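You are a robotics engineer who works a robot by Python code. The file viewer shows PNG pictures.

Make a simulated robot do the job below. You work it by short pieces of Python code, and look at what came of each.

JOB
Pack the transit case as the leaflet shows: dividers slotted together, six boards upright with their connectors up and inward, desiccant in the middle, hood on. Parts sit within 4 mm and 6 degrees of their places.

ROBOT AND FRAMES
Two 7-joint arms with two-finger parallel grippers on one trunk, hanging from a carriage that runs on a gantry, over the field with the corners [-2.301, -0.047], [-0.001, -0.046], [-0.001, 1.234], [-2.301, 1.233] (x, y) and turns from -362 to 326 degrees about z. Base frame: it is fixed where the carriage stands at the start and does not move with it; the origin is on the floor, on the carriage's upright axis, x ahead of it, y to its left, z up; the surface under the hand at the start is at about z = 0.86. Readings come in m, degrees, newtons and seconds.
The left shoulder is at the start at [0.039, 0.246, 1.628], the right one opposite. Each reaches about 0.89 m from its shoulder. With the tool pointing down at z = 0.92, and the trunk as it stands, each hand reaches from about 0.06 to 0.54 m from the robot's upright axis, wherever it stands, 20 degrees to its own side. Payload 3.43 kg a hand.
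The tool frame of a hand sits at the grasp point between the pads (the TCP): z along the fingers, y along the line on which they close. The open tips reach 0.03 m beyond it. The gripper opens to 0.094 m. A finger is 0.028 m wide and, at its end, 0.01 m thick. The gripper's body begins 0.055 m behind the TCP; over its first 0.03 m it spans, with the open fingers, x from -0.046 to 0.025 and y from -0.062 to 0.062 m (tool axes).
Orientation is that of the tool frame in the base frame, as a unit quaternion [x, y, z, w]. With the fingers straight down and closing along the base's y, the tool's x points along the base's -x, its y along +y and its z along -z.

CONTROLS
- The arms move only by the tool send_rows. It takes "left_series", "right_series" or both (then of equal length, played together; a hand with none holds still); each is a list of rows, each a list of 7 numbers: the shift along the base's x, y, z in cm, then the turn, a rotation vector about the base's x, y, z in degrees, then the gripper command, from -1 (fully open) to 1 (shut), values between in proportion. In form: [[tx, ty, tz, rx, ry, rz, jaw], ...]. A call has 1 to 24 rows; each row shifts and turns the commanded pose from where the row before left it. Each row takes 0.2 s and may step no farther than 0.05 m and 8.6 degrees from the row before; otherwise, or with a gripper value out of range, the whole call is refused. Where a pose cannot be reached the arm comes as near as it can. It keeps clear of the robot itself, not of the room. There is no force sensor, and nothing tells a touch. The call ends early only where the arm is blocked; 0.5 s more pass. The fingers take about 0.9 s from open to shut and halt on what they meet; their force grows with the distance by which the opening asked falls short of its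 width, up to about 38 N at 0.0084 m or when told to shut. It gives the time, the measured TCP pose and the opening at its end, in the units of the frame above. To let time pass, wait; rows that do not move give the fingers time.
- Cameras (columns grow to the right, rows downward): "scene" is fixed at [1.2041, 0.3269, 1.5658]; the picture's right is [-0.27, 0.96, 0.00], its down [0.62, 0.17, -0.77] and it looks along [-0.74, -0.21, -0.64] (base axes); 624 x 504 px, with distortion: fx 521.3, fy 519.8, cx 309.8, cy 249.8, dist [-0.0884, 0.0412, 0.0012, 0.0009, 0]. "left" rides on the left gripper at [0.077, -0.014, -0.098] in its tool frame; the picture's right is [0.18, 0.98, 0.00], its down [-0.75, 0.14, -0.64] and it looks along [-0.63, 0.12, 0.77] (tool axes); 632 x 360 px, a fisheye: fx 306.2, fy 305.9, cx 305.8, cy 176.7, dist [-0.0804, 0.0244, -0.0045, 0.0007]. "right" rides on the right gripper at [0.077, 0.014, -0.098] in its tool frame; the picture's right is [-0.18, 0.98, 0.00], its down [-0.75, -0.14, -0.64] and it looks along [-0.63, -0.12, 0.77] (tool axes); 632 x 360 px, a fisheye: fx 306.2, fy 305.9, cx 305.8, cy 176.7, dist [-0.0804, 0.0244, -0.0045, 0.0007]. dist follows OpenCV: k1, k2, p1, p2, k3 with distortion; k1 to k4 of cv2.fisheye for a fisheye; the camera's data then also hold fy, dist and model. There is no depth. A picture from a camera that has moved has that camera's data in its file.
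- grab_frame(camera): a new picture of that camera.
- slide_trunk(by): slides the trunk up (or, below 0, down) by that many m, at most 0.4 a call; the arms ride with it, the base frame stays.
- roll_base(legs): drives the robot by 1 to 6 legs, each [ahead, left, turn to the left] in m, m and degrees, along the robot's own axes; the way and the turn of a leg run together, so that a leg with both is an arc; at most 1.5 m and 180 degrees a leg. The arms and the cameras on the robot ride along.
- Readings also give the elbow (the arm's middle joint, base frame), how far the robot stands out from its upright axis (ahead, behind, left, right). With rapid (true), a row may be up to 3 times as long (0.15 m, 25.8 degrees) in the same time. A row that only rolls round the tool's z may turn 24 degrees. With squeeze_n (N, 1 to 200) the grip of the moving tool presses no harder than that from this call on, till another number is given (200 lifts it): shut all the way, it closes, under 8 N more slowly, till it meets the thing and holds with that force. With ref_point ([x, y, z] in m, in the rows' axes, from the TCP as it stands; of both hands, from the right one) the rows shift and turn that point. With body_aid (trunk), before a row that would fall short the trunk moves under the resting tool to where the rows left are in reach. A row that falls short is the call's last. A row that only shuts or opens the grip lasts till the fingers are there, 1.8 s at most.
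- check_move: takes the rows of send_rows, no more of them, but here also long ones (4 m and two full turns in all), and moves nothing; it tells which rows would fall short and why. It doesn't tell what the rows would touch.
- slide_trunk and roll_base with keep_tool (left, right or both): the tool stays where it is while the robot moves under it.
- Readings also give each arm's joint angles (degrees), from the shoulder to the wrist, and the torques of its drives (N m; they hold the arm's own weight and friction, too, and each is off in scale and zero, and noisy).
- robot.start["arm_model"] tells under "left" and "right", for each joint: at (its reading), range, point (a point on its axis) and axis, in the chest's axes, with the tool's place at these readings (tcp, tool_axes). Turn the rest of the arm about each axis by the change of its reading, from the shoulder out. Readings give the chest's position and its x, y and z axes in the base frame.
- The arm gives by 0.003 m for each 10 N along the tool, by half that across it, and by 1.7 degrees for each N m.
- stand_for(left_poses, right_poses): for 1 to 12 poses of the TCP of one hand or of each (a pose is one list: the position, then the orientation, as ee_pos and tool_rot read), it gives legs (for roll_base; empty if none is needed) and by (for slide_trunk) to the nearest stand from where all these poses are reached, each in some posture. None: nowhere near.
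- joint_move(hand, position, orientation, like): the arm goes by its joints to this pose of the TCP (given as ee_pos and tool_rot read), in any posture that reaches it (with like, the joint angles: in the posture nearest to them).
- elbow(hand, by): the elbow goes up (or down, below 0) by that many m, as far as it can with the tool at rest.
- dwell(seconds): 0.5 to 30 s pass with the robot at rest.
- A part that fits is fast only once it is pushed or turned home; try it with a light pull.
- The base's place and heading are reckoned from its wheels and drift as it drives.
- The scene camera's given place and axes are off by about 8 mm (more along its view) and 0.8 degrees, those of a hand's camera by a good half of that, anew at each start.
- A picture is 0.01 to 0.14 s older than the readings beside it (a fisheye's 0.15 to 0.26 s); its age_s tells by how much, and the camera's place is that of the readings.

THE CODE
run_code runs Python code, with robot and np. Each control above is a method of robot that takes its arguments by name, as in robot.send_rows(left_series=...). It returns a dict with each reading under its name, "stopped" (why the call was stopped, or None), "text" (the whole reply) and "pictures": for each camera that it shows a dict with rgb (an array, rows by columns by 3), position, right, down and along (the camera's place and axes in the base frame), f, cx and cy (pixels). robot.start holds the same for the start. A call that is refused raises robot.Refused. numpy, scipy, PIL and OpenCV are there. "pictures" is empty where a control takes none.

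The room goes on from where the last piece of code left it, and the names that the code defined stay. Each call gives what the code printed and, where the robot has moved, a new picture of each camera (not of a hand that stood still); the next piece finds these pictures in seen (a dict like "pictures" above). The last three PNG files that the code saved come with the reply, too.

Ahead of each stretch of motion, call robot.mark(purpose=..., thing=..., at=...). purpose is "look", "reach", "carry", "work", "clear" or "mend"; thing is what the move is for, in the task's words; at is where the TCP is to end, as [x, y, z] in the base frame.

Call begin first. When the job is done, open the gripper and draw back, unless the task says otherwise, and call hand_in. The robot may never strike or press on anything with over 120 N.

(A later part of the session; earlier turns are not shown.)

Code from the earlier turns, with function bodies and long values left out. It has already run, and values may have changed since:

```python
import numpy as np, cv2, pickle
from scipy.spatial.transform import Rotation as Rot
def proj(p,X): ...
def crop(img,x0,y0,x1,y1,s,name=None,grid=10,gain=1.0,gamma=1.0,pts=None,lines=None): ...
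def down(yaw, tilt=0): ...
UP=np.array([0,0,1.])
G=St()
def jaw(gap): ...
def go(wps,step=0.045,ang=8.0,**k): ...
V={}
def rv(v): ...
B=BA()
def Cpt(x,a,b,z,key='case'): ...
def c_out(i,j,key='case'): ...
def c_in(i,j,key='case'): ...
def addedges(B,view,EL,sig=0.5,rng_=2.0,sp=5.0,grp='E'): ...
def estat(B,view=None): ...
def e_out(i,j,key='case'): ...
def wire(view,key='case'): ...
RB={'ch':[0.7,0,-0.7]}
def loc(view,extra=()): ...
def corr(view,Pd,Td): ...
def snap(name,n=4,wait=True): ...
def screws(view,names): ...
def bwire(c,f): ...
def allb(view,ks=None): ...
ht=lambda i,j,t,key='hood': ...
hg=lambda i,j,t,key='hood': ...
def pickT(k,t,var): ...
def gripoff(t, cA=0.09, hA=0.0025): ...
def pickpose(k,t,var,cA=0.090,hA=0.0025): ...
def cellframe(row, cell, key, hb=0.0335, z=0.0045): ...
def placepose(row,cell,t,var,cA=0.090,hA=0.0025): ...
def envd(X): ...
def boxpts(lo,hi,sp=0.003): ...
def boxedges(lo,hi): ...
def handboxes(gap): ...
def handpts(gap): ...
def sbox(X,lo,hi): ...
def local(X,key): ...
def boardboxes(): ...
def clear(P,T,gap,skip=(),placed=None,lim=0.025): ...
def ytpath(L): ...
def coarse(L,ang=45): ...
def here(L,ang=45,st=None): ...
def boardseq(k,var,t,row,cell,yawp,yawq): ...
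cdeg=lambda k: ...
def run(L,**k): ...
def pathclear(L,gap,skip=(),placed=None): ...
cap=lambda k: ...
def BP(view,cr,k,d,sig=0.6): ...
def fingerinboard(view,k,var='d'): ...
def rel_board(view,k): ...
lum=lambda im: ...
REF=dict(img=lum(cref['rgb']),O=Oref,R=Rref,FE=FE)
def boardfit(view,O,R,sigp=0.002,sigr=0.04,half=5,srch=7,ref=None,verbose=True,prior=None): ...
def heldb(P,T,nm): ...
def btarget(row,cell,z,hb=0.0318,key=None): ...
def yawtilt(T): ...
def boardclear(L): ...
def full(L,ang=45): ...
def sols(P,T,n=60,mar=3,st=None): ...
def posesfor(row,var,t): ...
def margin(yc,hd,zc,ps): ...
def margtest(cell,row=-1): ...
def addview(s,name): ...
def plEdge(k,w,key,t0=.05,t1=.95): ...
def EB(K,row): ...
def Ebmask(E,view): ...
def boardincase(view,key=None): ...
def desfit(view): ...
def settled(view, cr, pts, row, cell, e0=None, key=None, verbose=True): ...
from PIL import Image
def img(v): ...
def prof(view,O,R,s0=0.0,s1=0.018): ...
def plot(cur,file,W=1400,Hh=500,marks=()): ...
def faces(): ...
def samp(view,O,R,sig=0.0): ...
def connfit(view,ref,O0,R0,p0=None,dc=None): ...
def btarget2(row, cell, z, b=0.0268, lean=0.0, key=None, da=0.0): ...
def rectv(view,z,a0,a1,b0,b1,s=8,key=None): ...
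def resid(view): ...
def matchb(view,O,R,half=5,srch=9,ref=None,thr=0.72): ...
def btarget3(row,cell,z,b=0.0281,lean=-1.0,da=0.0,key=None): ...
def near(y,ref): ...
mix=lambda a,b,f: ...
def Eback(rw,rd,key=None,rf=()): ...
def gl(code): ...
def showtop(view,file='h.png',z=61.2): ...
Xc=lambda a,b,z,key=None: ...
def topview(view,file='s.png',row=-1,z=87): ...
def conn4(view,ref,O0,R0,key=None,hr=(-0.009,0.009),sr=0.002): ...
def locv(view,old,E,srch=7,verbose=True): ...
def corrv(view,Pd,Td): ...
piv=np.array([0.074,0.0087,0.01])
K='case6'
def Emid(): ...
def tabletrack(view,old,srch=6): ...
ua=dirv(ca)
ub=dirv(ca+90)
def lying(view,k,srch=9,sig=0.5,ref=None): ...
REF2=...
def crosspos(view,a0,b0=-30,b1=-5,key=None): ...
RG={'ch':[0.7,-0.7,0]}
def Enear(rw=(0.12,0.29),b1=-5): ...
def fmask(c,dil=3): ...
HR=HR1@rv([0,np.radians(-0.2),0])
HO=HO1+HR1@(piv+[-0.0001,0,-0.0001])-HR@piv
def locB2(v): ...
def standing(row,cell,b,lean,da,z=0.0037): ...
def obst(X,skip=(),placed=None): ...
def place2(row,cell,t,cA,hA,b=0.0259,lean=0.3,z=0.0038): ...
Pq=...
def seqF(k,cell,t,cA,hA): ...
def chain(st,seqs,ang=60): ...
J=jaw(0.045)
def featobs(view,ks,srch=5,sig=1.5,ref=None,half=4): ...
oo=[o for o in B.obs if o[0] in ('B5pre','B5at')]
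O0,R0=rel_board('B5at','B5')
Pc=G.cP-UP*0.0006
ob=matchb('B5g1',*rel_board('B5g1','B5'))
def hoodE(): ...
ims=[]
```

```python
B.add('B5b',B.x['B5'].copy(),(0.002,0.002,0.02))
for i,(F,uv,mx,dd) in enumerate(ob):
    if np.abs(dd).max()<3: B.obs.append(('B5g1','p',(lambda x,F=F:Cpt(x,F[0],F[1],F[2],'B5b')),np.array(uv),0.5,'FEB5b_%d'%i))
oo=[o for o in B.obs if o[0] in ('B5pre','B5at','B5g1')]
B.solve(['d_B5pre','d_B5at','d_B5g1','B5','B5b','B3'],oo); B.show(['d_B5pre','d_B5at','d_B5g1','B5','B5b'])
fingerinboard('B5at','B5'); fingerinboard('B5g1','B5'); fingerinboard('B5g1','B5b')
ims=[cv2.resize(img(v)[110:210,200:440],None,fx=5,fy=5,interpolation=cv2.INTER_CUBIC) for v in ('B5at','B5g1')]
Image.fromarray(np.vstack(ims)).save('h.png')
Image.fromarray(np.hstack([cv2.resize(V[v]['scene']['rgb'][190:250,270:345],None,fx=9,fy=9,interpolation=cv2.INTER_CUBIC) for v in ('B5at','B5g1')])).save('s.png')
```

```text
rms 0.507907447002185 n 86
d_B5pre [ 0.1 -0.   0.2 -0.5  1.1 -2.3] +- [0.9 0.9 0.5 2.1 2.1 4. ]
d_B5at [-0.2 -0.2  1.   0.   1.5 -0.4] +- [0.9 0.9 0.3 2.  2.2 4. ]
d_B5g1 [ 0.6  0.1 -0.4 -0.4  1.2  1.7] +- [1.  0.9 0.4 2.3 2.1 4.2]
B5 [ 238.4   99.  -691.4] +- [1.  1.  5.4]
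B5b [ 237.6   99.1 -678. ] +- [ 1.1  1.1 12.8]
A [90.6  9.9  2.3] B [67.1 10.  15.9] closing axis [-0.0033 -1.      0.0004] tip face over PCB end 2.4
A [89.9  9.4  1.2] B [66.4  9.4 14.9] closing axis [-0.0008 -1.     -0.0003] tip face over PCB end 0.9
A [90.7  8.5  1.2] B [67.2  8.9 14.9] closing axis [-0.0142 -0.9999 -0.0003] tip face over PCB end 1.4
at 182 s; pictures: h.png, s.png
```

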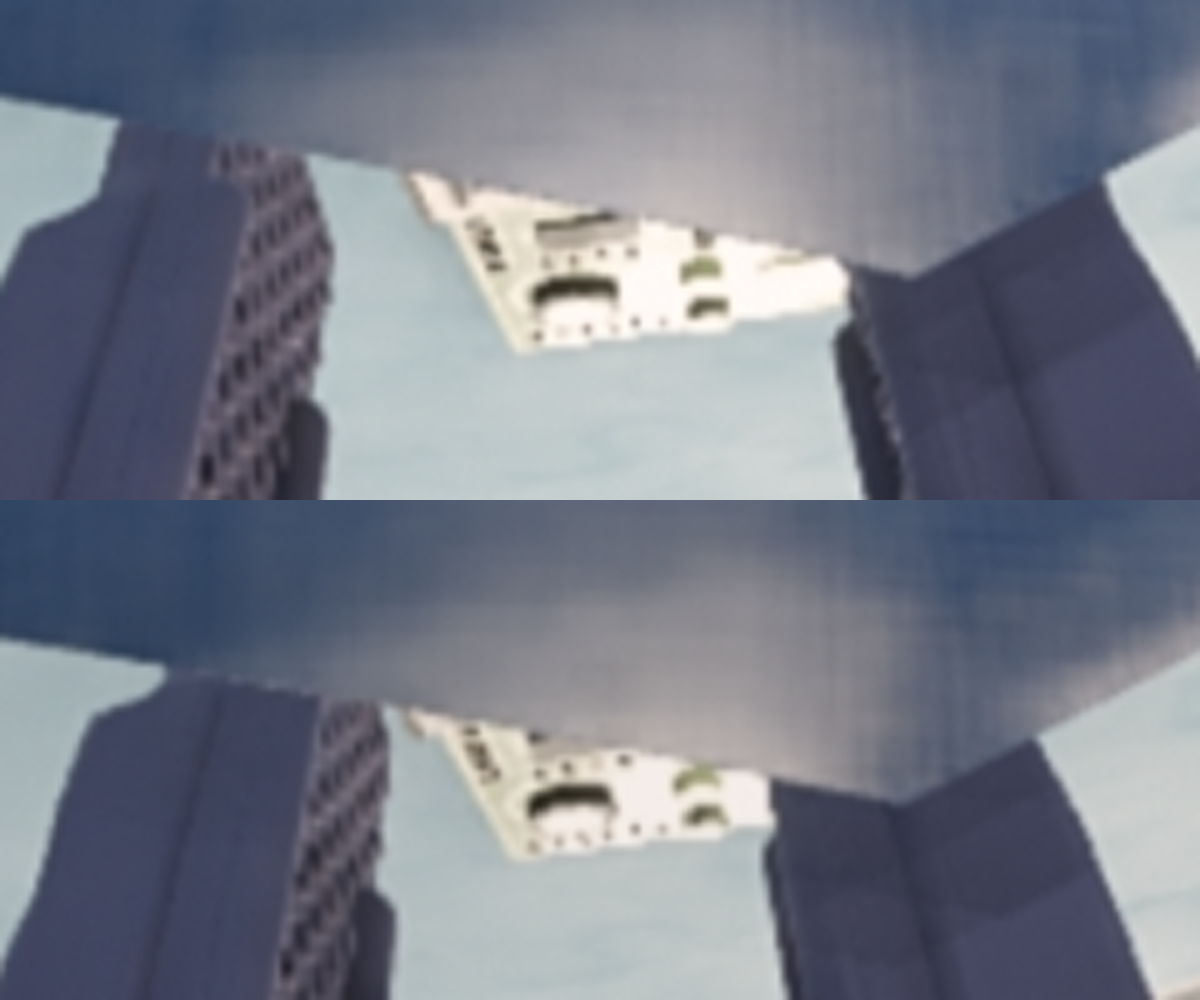

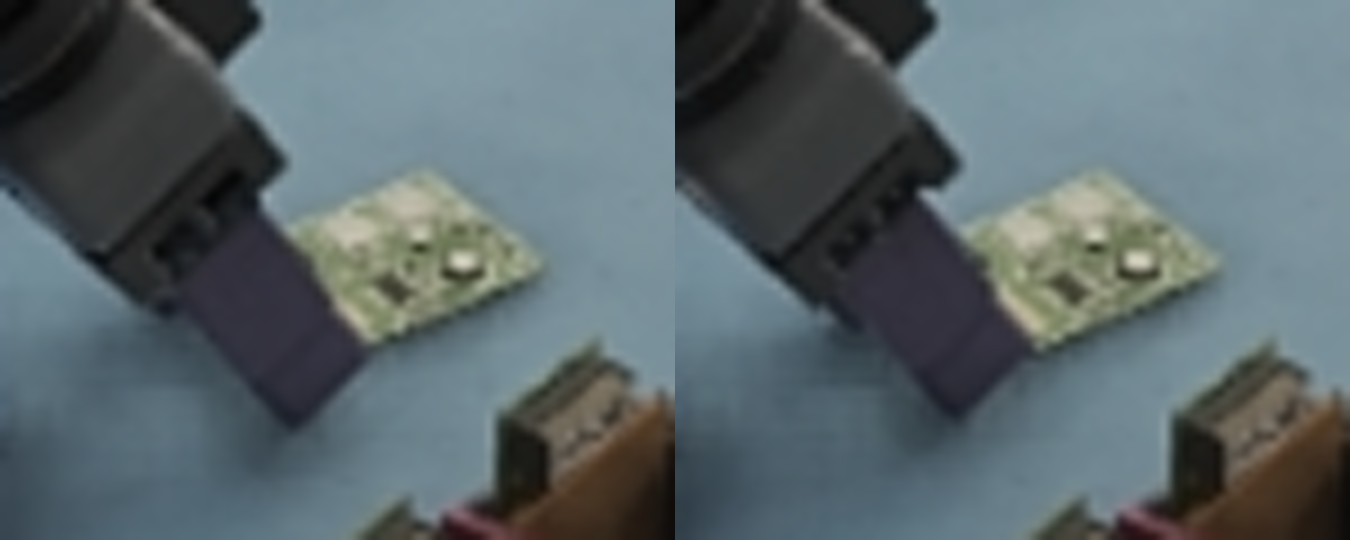

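```python
Pc=V['B5at']['cP']+UP*0.0002; J=jaw(0.040)
robot.mark(purpose='mend',thing='board',at=[float(v) for v in Pc])
go([(G.cP,G.cT,J),(Pc+UP*0.005,G.cT,J),(Pc,G.cT,J)])
v='B5at2'; snap(v); featobs(v,['B3'],sig=0.5,ref=REF,half=5,srch=7)
ob=matchb(v,*rel_board(v,'B5b'),srch=5)
for i,(F,uv,mx,dd) in enumerate(ob):
    if np.abs(dd).max()<3: B.obs.append((v,'p',(lambda x,F=F:Cpt(x,F[0],F[1],F[2],'B5b')),np.array(uv),0.5,'FEB5b_%d'%i))
oo=[o for o in B.obs if o[0] in ('B5pre','B5at','B5g1',v)]
B.solve(['d_B5pre','d_B5at','d_B5g1','d_'+v,'B5','B5b','B3'],oo); fingerinboard('B5g1','B5b'); fingerinboard(v,'B5b')
ims=[cv2.resize(img(v_)[110:210,200:440],None,fx=5,fy=5,interpolation=cv2.INTER_CUBIC) for v_ in ('B5at','B5g1',v)]
Image.fromarray(np.vstack(ims)).save('h.png')
```

```text
t 183.5 stopped None P [0.3153 0.0476 0.8941] err mm [ 0.2  1.2 -0.3] deg [ 0.2   0.08 -0.29] gap 0.0398 q [   0.7   59.3 -117.3   82.    38.7    3.3   26.2] elbow [0.5092, 0.0615, 1.3783] tau [-5.26, 13.03, -2.31, 2.12, 0.32, 0.6, -0.01]
B5at2 B3 10 [-1.5   0.25]
rms 0.5704534778420408 n 114
A [90.7  8.3  1.2] B [67.2  8.7 14.9] closing axis [-0.0171 -0.9999 -0.0003] tip face over PCB end 1.4
A [90.2  8.   2.4] B [66.7  8.4 16. ] closing axis [-0.015  -0.9999 -0.0002] tip face over PCB end 2.3
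at 184 s; pictures: scene, right, h.png
```

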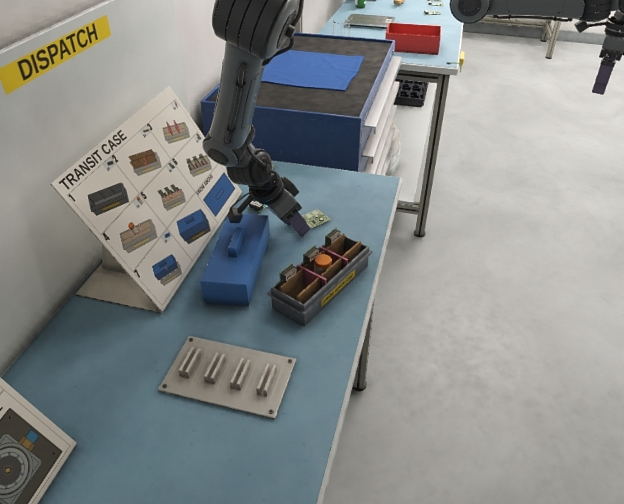

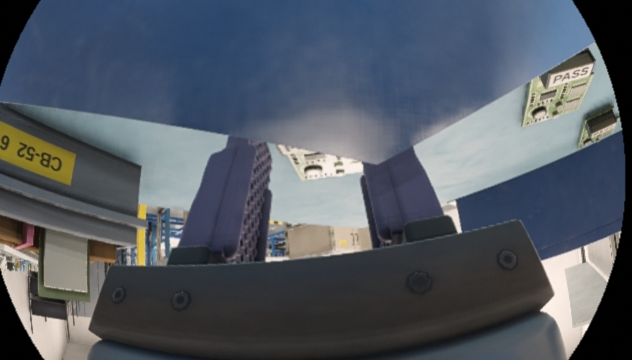

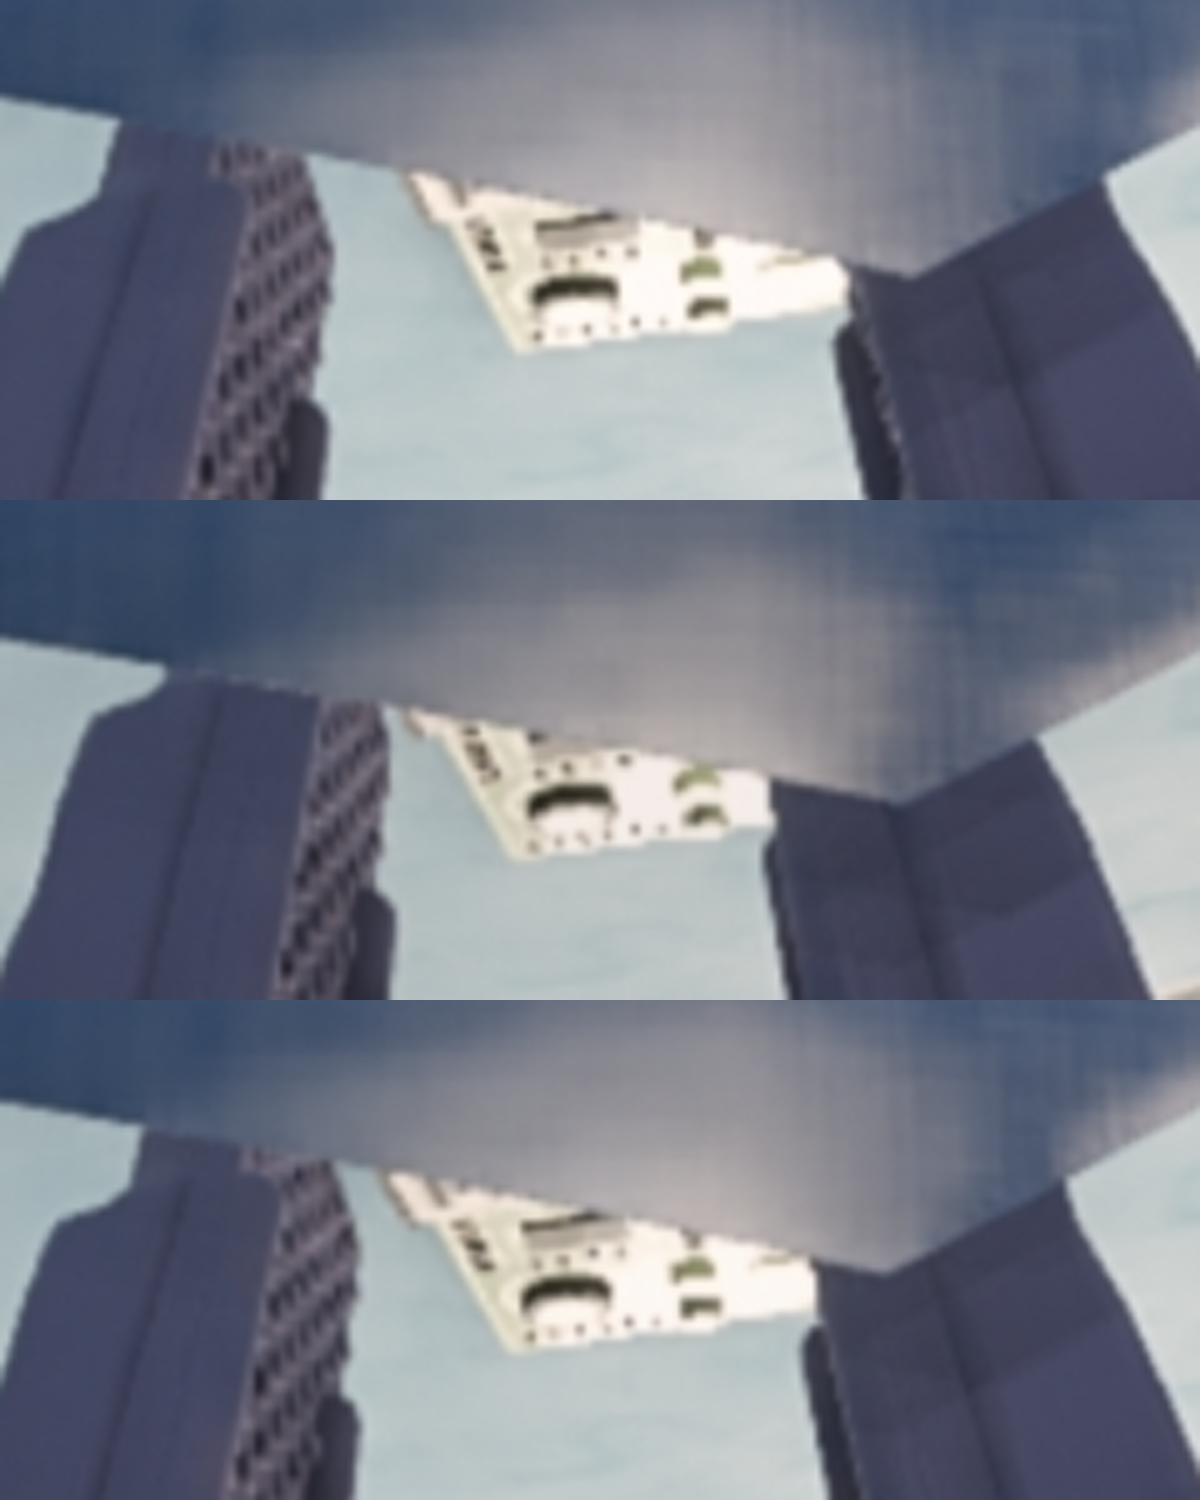

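```python
O0,R0=rel_board('B5at2','B5b')
robot.mark(purpose='reach',thing='board',at=[float(v) for v in G.cP])
go([(G.cP,G.cT,1.0)],squeeze_n=22)
print(G.gap); assert 0.0285<G.gap<0.0315
Pq,Tq=place2(1,1,30,0.092,0.002); Pc=G.cP.copy()
robot.mark(purpose='carry',thing='board',at=[float(v) for v in Pq])
go([(Pc+UP*0.012,G.cT,1.0),(Pc+UP*0.035,G.cT,1.0)])
snap('B5up'); HO,HR=boardfit('B5up',O0+R0@[-0.0007,0,0],R0); print('A in board',np.round(HR.T@(np.array([0.0136,0,0.0296])-HO)*1000,1),G.gap)
crop(img('B5up'),220,60,420,220,5,'h.png')
```

```text
t 185.2 stopped None P [0.3155 0.0476 0.8941] err mm [ 0.4  1.2 -0.3] deg [ 0.14  0.07 -0.02] gap 0.0302 q [   0.9   59.4 -117.3   82.1   38.4    3.4   26. ] elbow [0.5092, 0.0615, 1.3783] tau [-6.17, 12.66, -2.46, 2.03, 0.33, 0.48, 0.0]
0.0302
t 186.1 stopped None P [0.3146 0.0465 0.9288] err mm [-0.5  0.1 -0.6] deg [ 0.14  0.07 -0.02] gap 0.0302 q [   3.4   64.5 -120.2   90.6   39.1    1.4   22.7] elbow [0.5242, 0.0659, 1.4052] tau [-6.59, 13.6, -2.82, 2.62, 0.36, 0.56, -0.05]
B5up n 10 ncc 0.90 rms px 0.24 shift mm [ 0.3 -0.3  0.4] deg [-0.25  0.36  0.35]
A in board [90.7  8.3  2.2] 0.0302
at 187 s; pictures: scene, right, h.png
```

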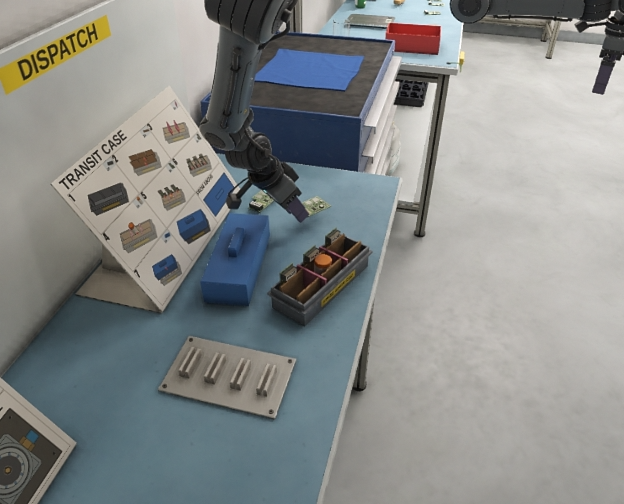

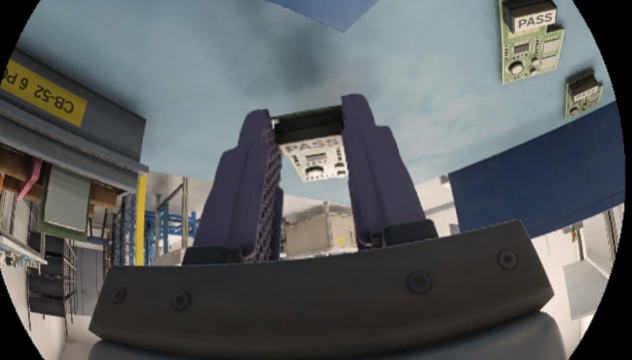

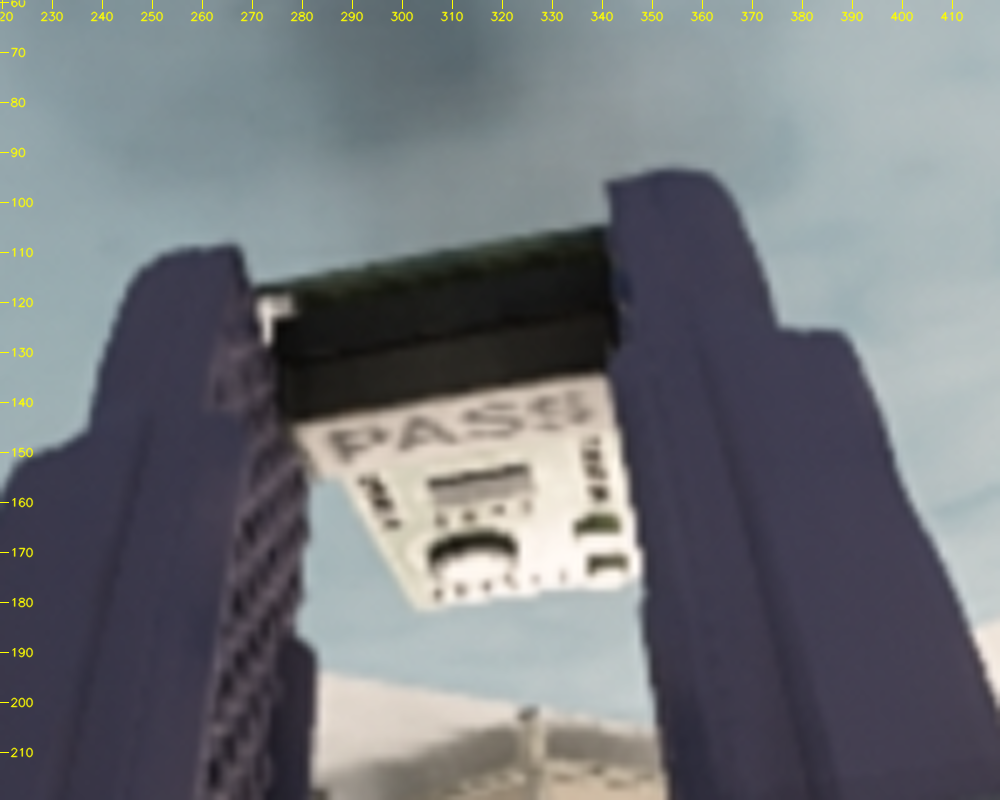

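```python
G.hold='B5'; G.onTable.discard('B5')
def yt(T,ref): a=yawtilt(T); return near(a[0],ref),a[1]
Ph,Th=btarget3(1,1,0.069,0.0280,-0.5,da=0.0003); yh,thh=yt(Th,247); y0,t0=yt(G.cT,140); Ps=G.cP.copy(); print(Ph,yh,thh)
def carryF(Ps,y0,t0,Ph,yh,thh,zm=(0.99,1.045)):
    return [(Ps,y0,t0),(np.r_[mix(Ps,Ph,0.12)[:2]+ub[:2]*0.008,zm[0]],mix(y0,yh,0.2),mix(t0,thh,0.2),1.0),(np.r_[mix(Ps,Ph,0.42)[:2]+ub[:2]*0.045,zm[1]],mix(y0,yh,0.7),mix(t0,thh,0.7),1.0),(Ph+UP*0.022-ua*0.05+ub*0.014,yh,thh,1.0),(Ph+UP*0.01-ua*0.008+ub*0.001,yh,thh,1.0),(Ph,yh,thh,1.0)]
L=carryF(Ps,y0,t0,Ph,yh,thh)
print(len(ytpath(L)),'hand:',pathclear(L,0.03),'| board:',boardclear(L[:-1]),'|',boardclear(L[-2:]))
for l_,z_ in ((0.3,0.0038),(-0.7,0.0042)):
    Pe,Te=btarget3(1,1,z_,0.0259,l_); ye,te_=yt(Te,247)
    for gp in (0.03,0.042): print(l_,gp,{k_:round(v_.min()*1000,1) for k_,v_ in obst(np.vstack(list(handpts(gp).values()))@Te.T+Pe).items() if v_.min()<0.012})
print(here(L+[(Pe,ye,te_)],30)); print(full(L+[(Pe,ye,te_)],30))
```

```text
[0.5247 0.1258 1.0226] 247.57494330689016 -59.82164314743157
22 hand:  | board: p-10:1 p-1-1:6 des:16 case:16 | case:7
0.3 0.03 {'case': np.float64(8.4), 'p-11': np.float64(0.6), 'p-10': np.float64(2.8)}
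0.3 0.042 {'case': np.float64(8.5), 'p-11': np.float64(0.6), 'p-10': np.float64(1.3)}
-0.7 0.03 {'case': np.float64(9.1), 'p-11': np.float64(2.0), 'p-10': np.float64(3.6)}
-0.7 0.042 {'case': np.float64(9.1), 'p-11': np.float64(2.1), 'p-10': np.float64(2.6)}
9 rows: ok
every row is in reach
at 187 s; pictures: scene
```

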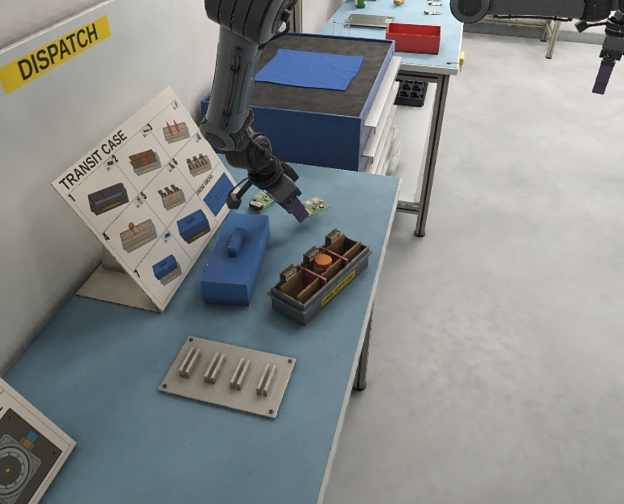

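```python
def carryF(Ps,y0,t0,Ph,yh,thh,zm=(0.995,1.055),fb=0.03,fa=0.05):
    Pm=Ph-ua*(fa+0.055)+ub*0.0; Pm[2]=zm[1]
    return [(Ps,y0,t0),(np.r_[mix(Ps,Pm,0.25)[:2],zm[0]],mix(y0,yh,0.22),mix(t0,thh,0.2),1.0),(np.r_[mix(Ps,Pm,0.7)[:2],zm[1]],mix(y0,yh,0.68),mix(t0,thh,0.6),1.0),(Ph+UP*0.032-ua*fa+ub*0.008,yh,thh,1.0),(Ph+UP*0.012-ua*0.006+ub*0.001,yh,thh,1.0),(Ph,yh,thh,1.0)]
L=carryF(Ps,y0,t0,Ph,yh,thh)
print(len(ytpath(L)),'hand:',pathclear(L,0.03),'| board:',boardclear(L[:-1]),'|',boardclear(L[-2:]))
print(full(L+[(Pe,ye,te_)],15))
```

```text
22 hand:  | board: p-1-1:8 p-10:10 case:18 des:26 | case:7
every row is in reach
at 187 s; pictures: scene
```

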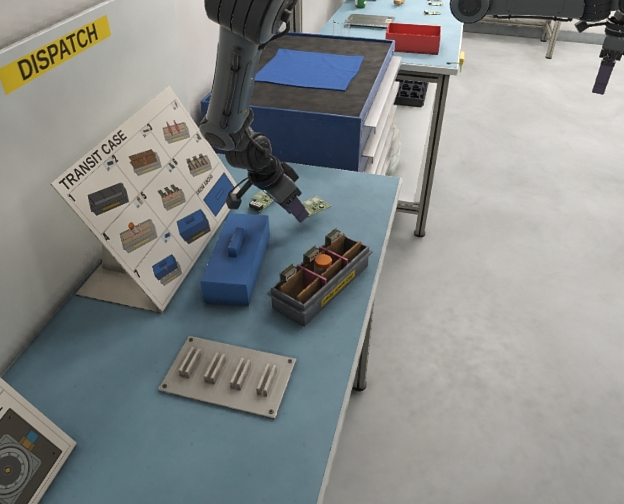

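```python
def minclear(L,skip=()):
    Xb=np.vstack([boxpts(*b_,0.004) for b_ in boardboxes()])@HR.T+HO; best={}
    w=[(L[0][0],down(L[0][1],L[0][2]))]+[(a[0],a[1]) for a in ytpath(L)]
    for (p0,T0),(p1,T1) in zip(w[:-1],w[1:]):
        dv=Rot.from_matrix(T1@T0.T).as_rotvec()
        for f_ in (0.33,0.67,1):
            for k_,d in obst(Xb@(rv(dv*f_)@T0).T+mix(p0,p1,f_),skip=(G.hold,)).items(): best[k_]=min(best.get(k_,1),d.min())
    return {k_:round(d*1000) for k_,d in best.items() if d<0.03}
L=carryF(Ps,y0,t0,Ph,yh,thh,zm=(1.008,1.066)); mc=minclear(L[:-1]); txt=full(L+[(Pe,ye,te_)],15); print(len(ytpath(L)),mc,pathclear(L,0.03),txt)
assert min(mc.values())>=14 and 'every row' in txt and len(ytpath(L))<=24
run(L)
snap('B5hov'); HO,HR=boardfit('B5hov',HO,HR)
crop(img('B5hov'),0,0,632,360,2,'h.png',grid=50,lines=wire('B5hov',K))
```

```text
22 {'case': 18, 'des': 26, 'p-10': 14, 'p-1-1': 14}  every row is in reach
t 191.3 stopped None P [0.5228 0.1255 1.0222] err mm [-1.9 -0.3 -0.4] deg [-0.11  0.21 -0.14] gap 0.0302 q [ -37.    63.6  -69.    80.4   77.4   -0.5 -103.1] elbow [0.4984, -0.022, 1.4256] tau [-7.65, 12.36, -1.09, 0.23, 1.93, 0.16, -0.09]
B5hov n 8 ncc 0.89 rms px 0.15 shift mm [ 0.2 -0.1  0.1] deg [ 0.24  0.16 -0.26]
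at 192 s; pictures: scene, right, h.png
```

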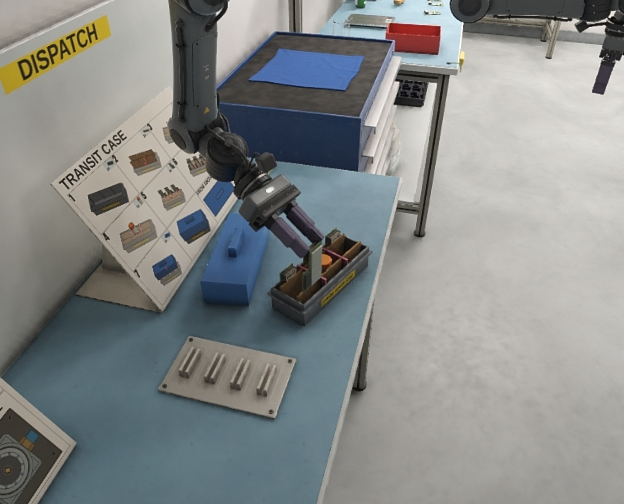

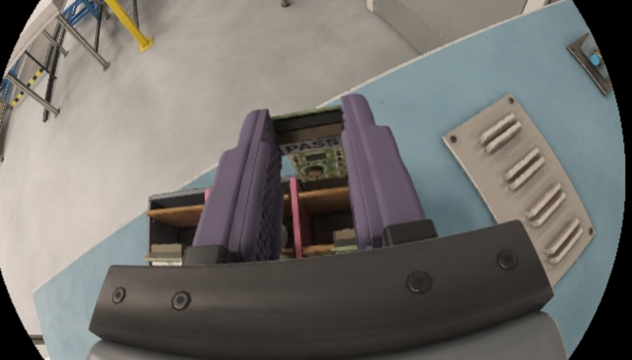

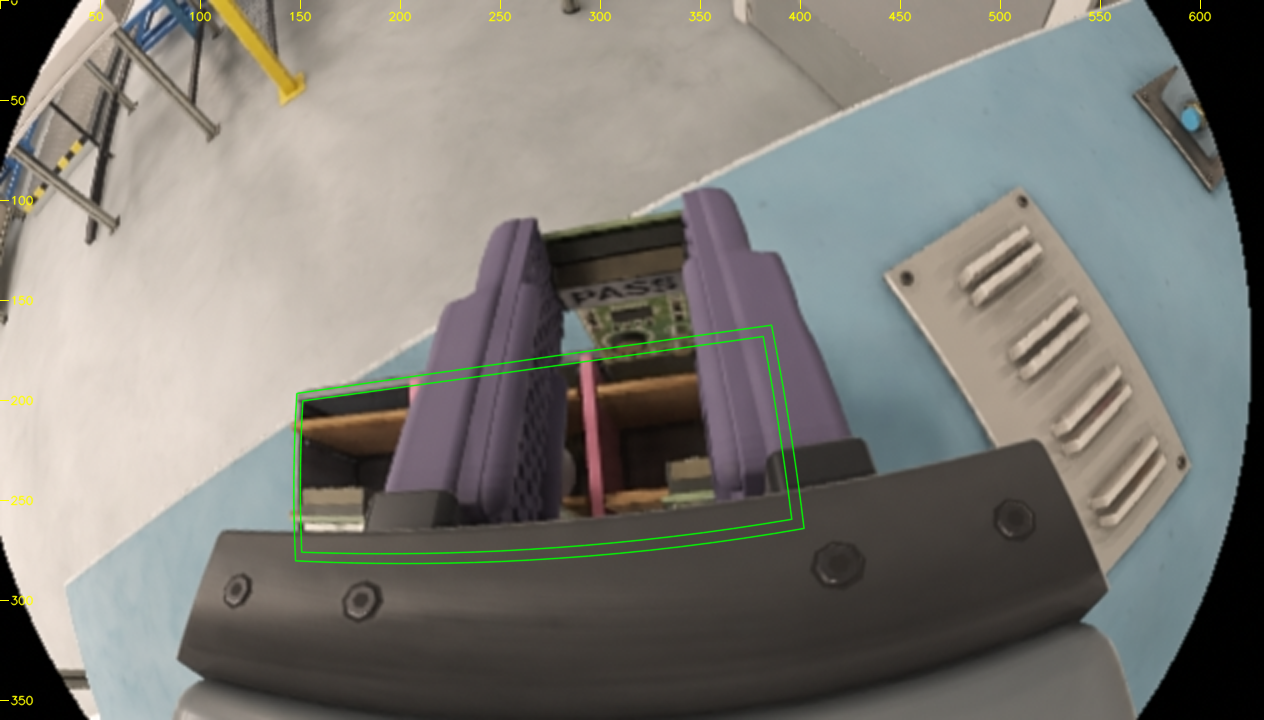

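```python
def Efront(rw,rd,cross=(),ends=()):
    E=[]
    for i,(t0,t1) in enumerate(rw): E+=[('fi%d'%i,c_in(-1,1,K),c_in(1,1,K),{'t0':t0,'t1':t1}),('fo%d'%i,c_out(-1,1,K),c_out(1,1,K),{**RB,'t0':t0,'t1':t1})]
    for (t0,t1) in rd: E.append(plEdge('rL2',1,K,t0,t1))
    for a,b0,b1 in cross: E.append(('x%.0f'%a,Xc(a,b0,62.3),Xc(a,b1,62.3),RG))
    for i,t0,t1 in ends: E.append(('end%d'%i,e_out(i,1,K),e_out(i,-1,K),{**RB,'t0':t0,'t1':t1}))
    return E
def locF(v,E,scr=('snf','sff','sfb'),rng0=3.0):
    B.obs[:]=[o for o in B.obs if o[0]!=v]
    c=B.cam(v); mk=fmask(c,6); ok=[k_ for k_ in scr if (lambda u:8<u[0]<624 and 8<u[1]<352 and not mk[int(u[1]),int(u[0])])(proj(c,B.x[k_])[0])]
    screws(v,ok); loc(v); addedges(B,v,E,0.5,rng0); loc(v); addedges(B,v,E); loc(v); B.show(['d_'+v]); estat(B,v)
def showtopF(view,file='h.png',z=61.2):
    im=rectv(view,z,-110,110,-30,45,6)
    for b in (-21.75,-18.05,18.45,22.15): im[int((b+30)*6),::3]=(0,255,0)
    for a in (32.5,36.7,-32.2,-36.6): im[::3,int((110-a)*6)]=(0,255,0)
    Image.fromarray(im[::-1,::-1]).save(file)
E=Efront([(0.04,0.28)],[(0.04,0.28),(0.71,0.9)],[(32.5,0,31)],[(-1,0.05,0.6)])
locF('B5hov',E); boardincase('B5hov'); showtopF('B5hov')
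```

```text
snf [452.9 138.8] [ 0.2 -0. ]
sff [510.9  99.8] [0.1 0.4]
sfb [589.5 230.3] [1.  0.6]
d_B5hov [ 0.5  0.4 -0.3 -2.1  1.4  3.7] +- [0.3 0.3 0.3 2.2 1.5 1. ]
B5hov E:fi0 10 mean -0.31 sd 0.07
B5hov E:fo0 4 mean -0.72 sd 0.11
B5hov E:rL2t10.0 10 mean 0.26 sd 0.11
B5hov E:rL2t10.7 9 mean 0.49 sd 0.13
B5hov E:x32 8 mean -0.04 sd 0.18
B5hov E:end-1 8 mean -0.01 sd 0.61
PCB corners (bottom +s, bottom -s, top +s): [[43.0, 27.4, 68.9], [94.9, 27.8, 69.7], [41.8, 28.8, 152.5]]
at 192 s; pictures: h.png
```

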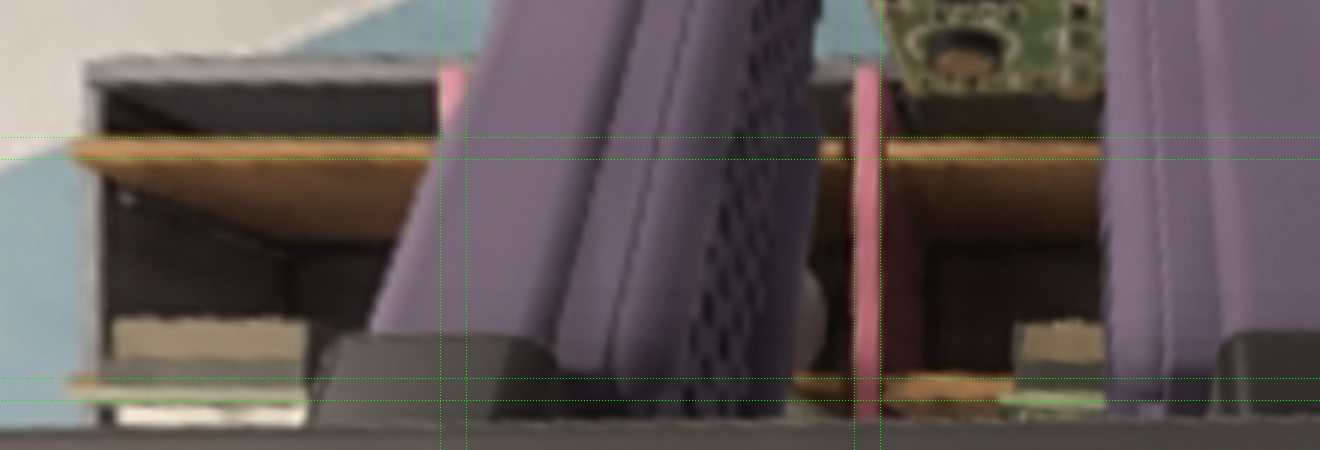

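```python
W=[corr('B5hov',*btarget3(1,1,z,b,l,da=0.0003)) for z,b,l in ((0.056,0.0278,-0.7),(0.022,0.0276,-0.7),(0.0105,0.0268,-0.7))]
go([(W[0][0],W[0][1],1.0,0.012),(W[1][0],W[1][1],1.0,0.012),(W[2][0],W[2][1],1.0,0.006)])
v='B5low'; snap(v); E=Efront([(0.04,0.5)],[(0.04,0.3),(0.38,0.5),(0.73,0.9)],[(-36.6,0,31)],[(-1,0.05,0.6)]); locF(v,E); boardincase(v); _=conn4(v,'B5hov',HO,HR,hr=(-0.002,0.002))
showtopF(v,'s.png'); crop(img(v),0,0,632,360,2,'h.png',grid=50,lines=wire(v,K))
```

```text
t 193.5 stopped None P [0.5244 0.125  0.964 ] err mm [-0.5  0.5  0.2] deg [-0.14  0.05 -0.09] gap 0.0302 q [-35.6  52.  -60.6  64.6  69.8   7.5 -99.6] elbow [0.4542, -0.0344, 1.3801] tau [-9.17, 12.02, 0.82, -0.63, 1.84, 0.11, -0.02]
snf [468.9 104.9] [0.9 0.4]
sff [529.4  65.9] [0.4 0.7]
code41:9: RuntimeWarning: invalid value encountered in divide
  c=np.array([(w*X).sum(),(w*Y).sum()])/w.sum(); u0=np.round(c).astype(int)
code41:9: RuntimeWarning: invalid value encountered in cast
  c=np.array([(w*X).sum(),(w*Y).sum()])/w.sum(); u0=np.round(c).astype(int)
code41:8: RuntimeWarning: overflow encountered in scalar subtract
  a=I[max(u0[1]-r,0):u0[1]+r+1,u0[0]-r:u0[0]+r+1]; w=np.clip(np.percentile(a,35)-a,0,None); Y,X=np.mgrid[max(u0[1]-r,0):u0[1]+r+1,u0[0]-r:u0[0]+r+1]
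Traceback (most recent call last):
  File "code164", line 3, in <module>
    v='B5low'; snap(v); E=Efront([(0.04,0.5)],[(0.04,0.3),(0.38,0.5),(0.73,0.9)],[(-36.6,0,31)],[(-1,0.05,0.6)]); locF(v,E); boardincase(v); _=conn4(v,'B5hov',HO,HR,hr=(-0.002,0.002))
                                                                                                                  ~~~~^^^^^
  File "code163", line 11, in locF
    screws(v,ok); loc(v); addedges(B,v,E,0.5,rng0); loc(v); addedges(B,v,E); loc(v); B.show(['d_'+v]); estat(B,v)
    ~~~~~~^^^^^^
  File "code41", line 14, in screws
    u=proj(c,B.x[k])[0]; b=blob(c,u); B.pt(view,fr_(k),b,0.5,'screw '+k); print(k,np.round(u,1),np.round(b-u,1))
                           ~~~~^^^^^
  File "code41", line 8, in blob
    a=I[max(u0[1]-r,0):u0[1]+r+1,u0[0]-r:u0[0]+r+1]; w=np.clip(np.percentile(a,35)-a,0,None); Y,X=np.mgrid[max(u0[1]-r,0):u0[1]+r+1,u0[0]-r:u0[0]+r+1]
                                                               ~~~~~~~~~~~~~^^^^^^
IndexError: index -1 is out of bounds for axis 0 with size 0
at 194 s; pictures: scene, right
```

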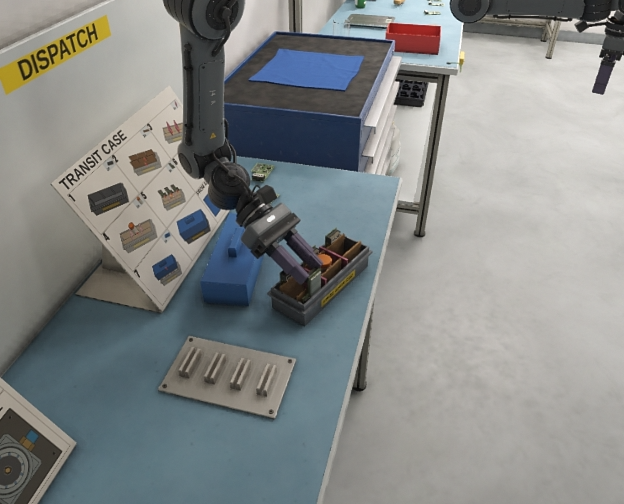

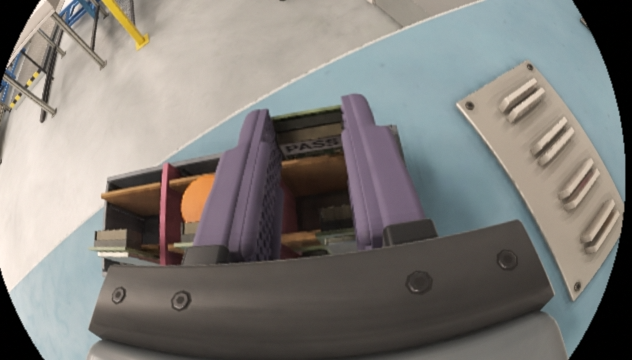

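```python
E=Efront([(0.04,0.28),(0.38,0.52)],[(0.04,0.3),(0.73,0.9)],[(-36.6,-10,31)],[(-1,0.05,0.55)]); SC=('snf','sff','snb')
locF(v,E,SC); boardincase(v); _=conn4(v,'B5hov',HO,HR,hr=(-0.002,0.002))
showtopF(v,'s.png'); crop(img(v),80,90,440,280,3.6,'h.png',grid=20,lines=wire(v,K))
```

```text
snf [468.9 104.9] [0.9 0.4]
sff [529.4  65.9] [0.4 0.7]
snb [575.9 285.1] [1.6 1.1]
d_B5low [ 0.   1.5 -0.1 -4.2  0.9  3.1] +- [0.3 0.3 0.3 2.1 1.7 1. ]
B5low E:fi0 10 mean -0.67 sd 0.13
B5low E:fi1 6 mean -0.80 sd 0.06
B5low E:fo1 7 mean 0.19 sd 0.05
B5low E:rL2t10.0 11 mean 0.33 sd 0.07
B5low E:rL2t10.7 9 mean 0.93 sd 0.25
B5low E:x-37 12 mean -0.09 sd 0.14
B5low E:end-1 4 mean -0.22 sd 0.09
PCB corners (bottom +s, bottom -s, top +s): [[43.7, 27.1, 10.0], [95.6, 27.1, 10.2], [43.4, 28.5, 93.5]]
B5low shift [ 0.07  0.01 -0.02] deg [-0.02 -0.6 ] rms 0.14 foot [69.7 27.9 10.2] top [69.3 28.4 93.8] lean(in) -0.3
at 194 s; pictures: s.png, h.png
```

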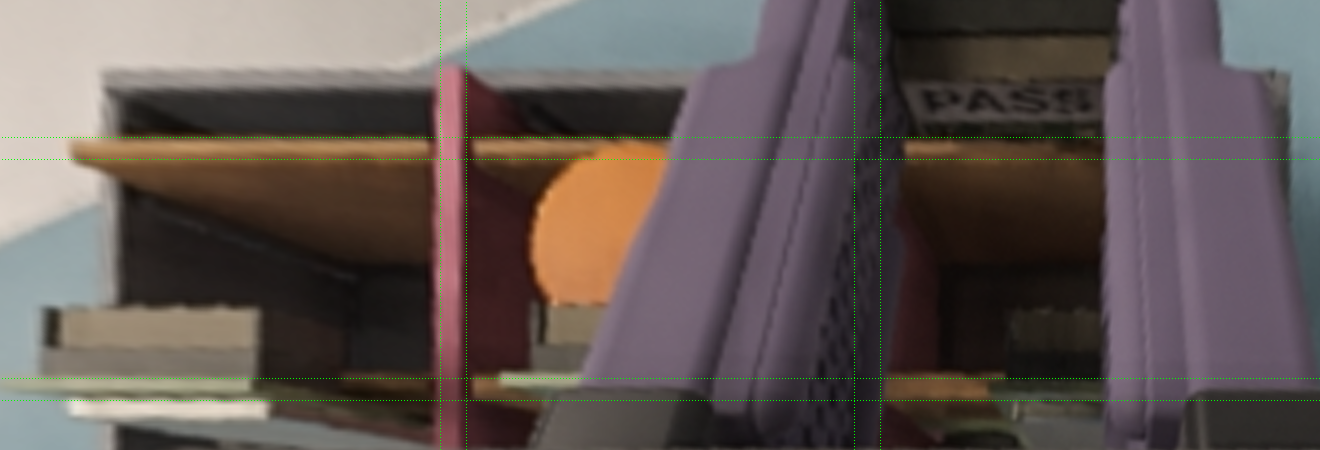

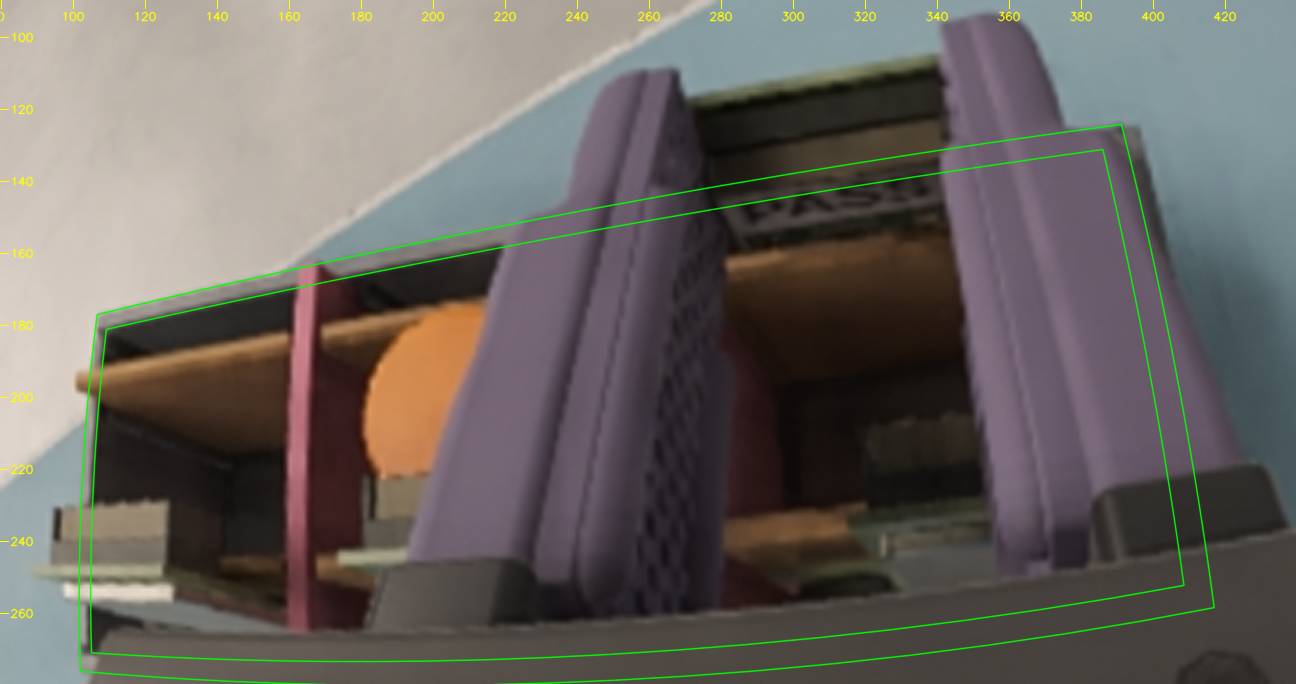

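```python
HR1,HO1=HR.copy(),HO.copy(); HR=HR1@rv([0,np.radians(-0.2),0]); HO=HO1+HR1@piv-HR@piv
Pc,Tc=corr('B5low',*btarget3(1,1,0.0040,0.0259,-0.5,da=0.0003)); print(np.round(np.array([ua,ub,UP])@(Pc-G.cP)*1000,1))
go([(mix(G.cP,Pc,0.8)+UP*0.0015,Tc,1.0),(Pc,Tc,1.0)])
v='B5home'; snap(v); locF(v,E,SC); boardincase(v); _=conn4(v,'B5low',HO,HR,hr=(-0.002,0.002))
def alltop(view,file='h.png',z=87.3,flip=True):
    im=rectv(view,z,-110,110,-42,42,6)
    for row in (-1,1):
        for b in (28.4,25.7,22.1): im[int((row*b+42)*6),::4]=(255,0,255)
        for c_ in (-1,0,1):
            for s_ in (25.95,-9.05): im[int((row*26+42-9)*6):int((row*26+42+9)*6):3,int((110-(c_*68.5-row*s_))*6)]=(255,0,255)
    Image.fromarray((255*((im[::-1,::-1] if flip else im)/255.)**0.75).astype(np.uint8)).save(file)
alltop(v)
```

```text
[-0.8 -1.9 -6.2]
t 194.9 stopped None P [0.5243 0.1227 0.9579] err mm [ 0.9 -0.3  0.3] deg [-0.02  0.05 -0.17] gap 0.0302 q [-35.2  50.3 -60.4  62.2  70.    8.6 -98.8] elbow [0.4479, -0.0376, 1.3731] tau [-8.69, 10.78, 0.13, -0.6, 1.14, 0.05, 0.06]
snf [471.1 100.1] [0.8 0.2]
sff [531.5  61.9] [0.1 0.7]
snb [581.1 283.5] [1.4 0.3]
d_B5home [-0.7  0.6  0.3  0.4  1.  -0.2] +- [0.3 0.3 0.2 2.2 1.6 1.1]
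B5home E:fi0 10 mean -0.81 sd 0.07
B5home E:fi1 7 mean -0.67 sd 0.05
B5home E:fo1 9 mean 0.34 sd 0.10
B5home E:rL2t10.0 11 mean 1.09 sd 0.13
B5home E:x-37 12 mean -0.01 sd 0.12
B5home E:end-1 4 mean -0.17 sd 0.18
PCB corners (bottom +s, bottom -s, top +s): [[42.7, 25.8, 4.6], [94.6, 25.6, 4.6], [42.7, 26.0, 88.2]]
B5home shift [ 0.05 -0.    0.03] deg [ 0.03 -0.07] rms 0.13 foot [68.6 25.8  4.7] top [68.6 25.8 88.3] lean(in) -0.0
at 195 s; pictures: scene, right, h.png
```

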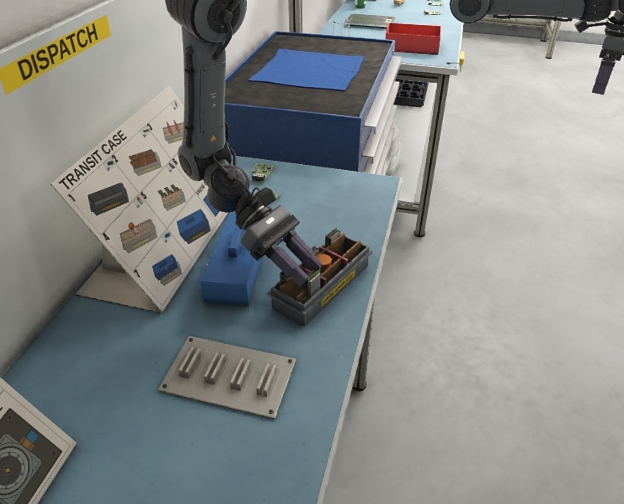

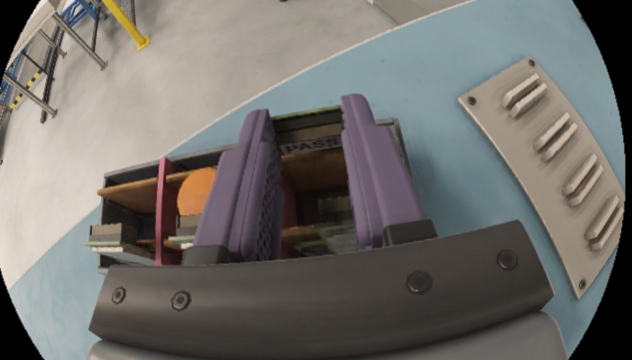

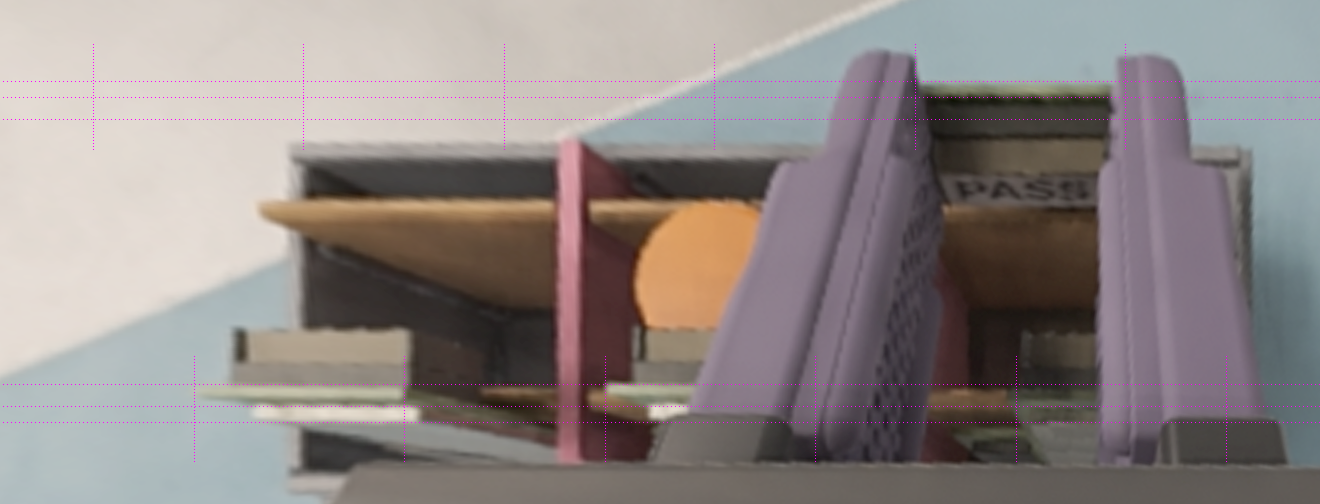

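```python
robot.mark(purpose='clear',thing='board (far cell of the front row)',at=[float(v_) for v_ in G.cP+UP*0.035])
go([(G.cP,G.cT,jaw(0.041))])
v='B5rel'; snap(v); locF(v,E,SC); _=conn4(v,'B5home',HO,HR); alltop(v)
```

```text
t 195.9 stopped None P [0.5233 0.1235 0.9581] err mm [-0.1  0.5  0.5] deg [-0.23 -0.09 -0.18] gap 0.041 q [-35.2  50.4 -60.4  62.5  70.    8.5 -99.1] elbow [0.4479, -0.0376, 1.3731] tau [-9.52, 10.6, 0.18, -0.99, 1.4, 0.08, 0.11]
snf [471.3 100. ] [0.8 0.1]
sff [531.4  61.9] [0.2 0.7]
snb [581.  282.7] [1.4 0.2]
d_B5rel [-0.7  0.5  0.2  0.3  0.7  0.5] +- [0.3 0.3 0.2 2.2 1.6 1.1]
B5rel E:fi0 10 mean -0.88 sd 0.06
B5rel E:fi1 4 mean -0.84 sd 0.05
B5rel E:fo1 7 mean 0.28 sd 0.06
B5rel E:rL2t10.0 11 mean 1.01 sd 0.12
B5rel E:x-37 12 mean -0.03 sd 0.15
B5rel E:end-1 4 mean -0.18 sd 0.18
B5rel shift [-0.85 -0.06  0.86] deg [-0.4  -1.05] rms 0.49 foot [68.2 25.7  4.3] top [68.1 24.4 87.9] lean(in) 0.9
at 196 s; pictures: scene, right, h.png
```

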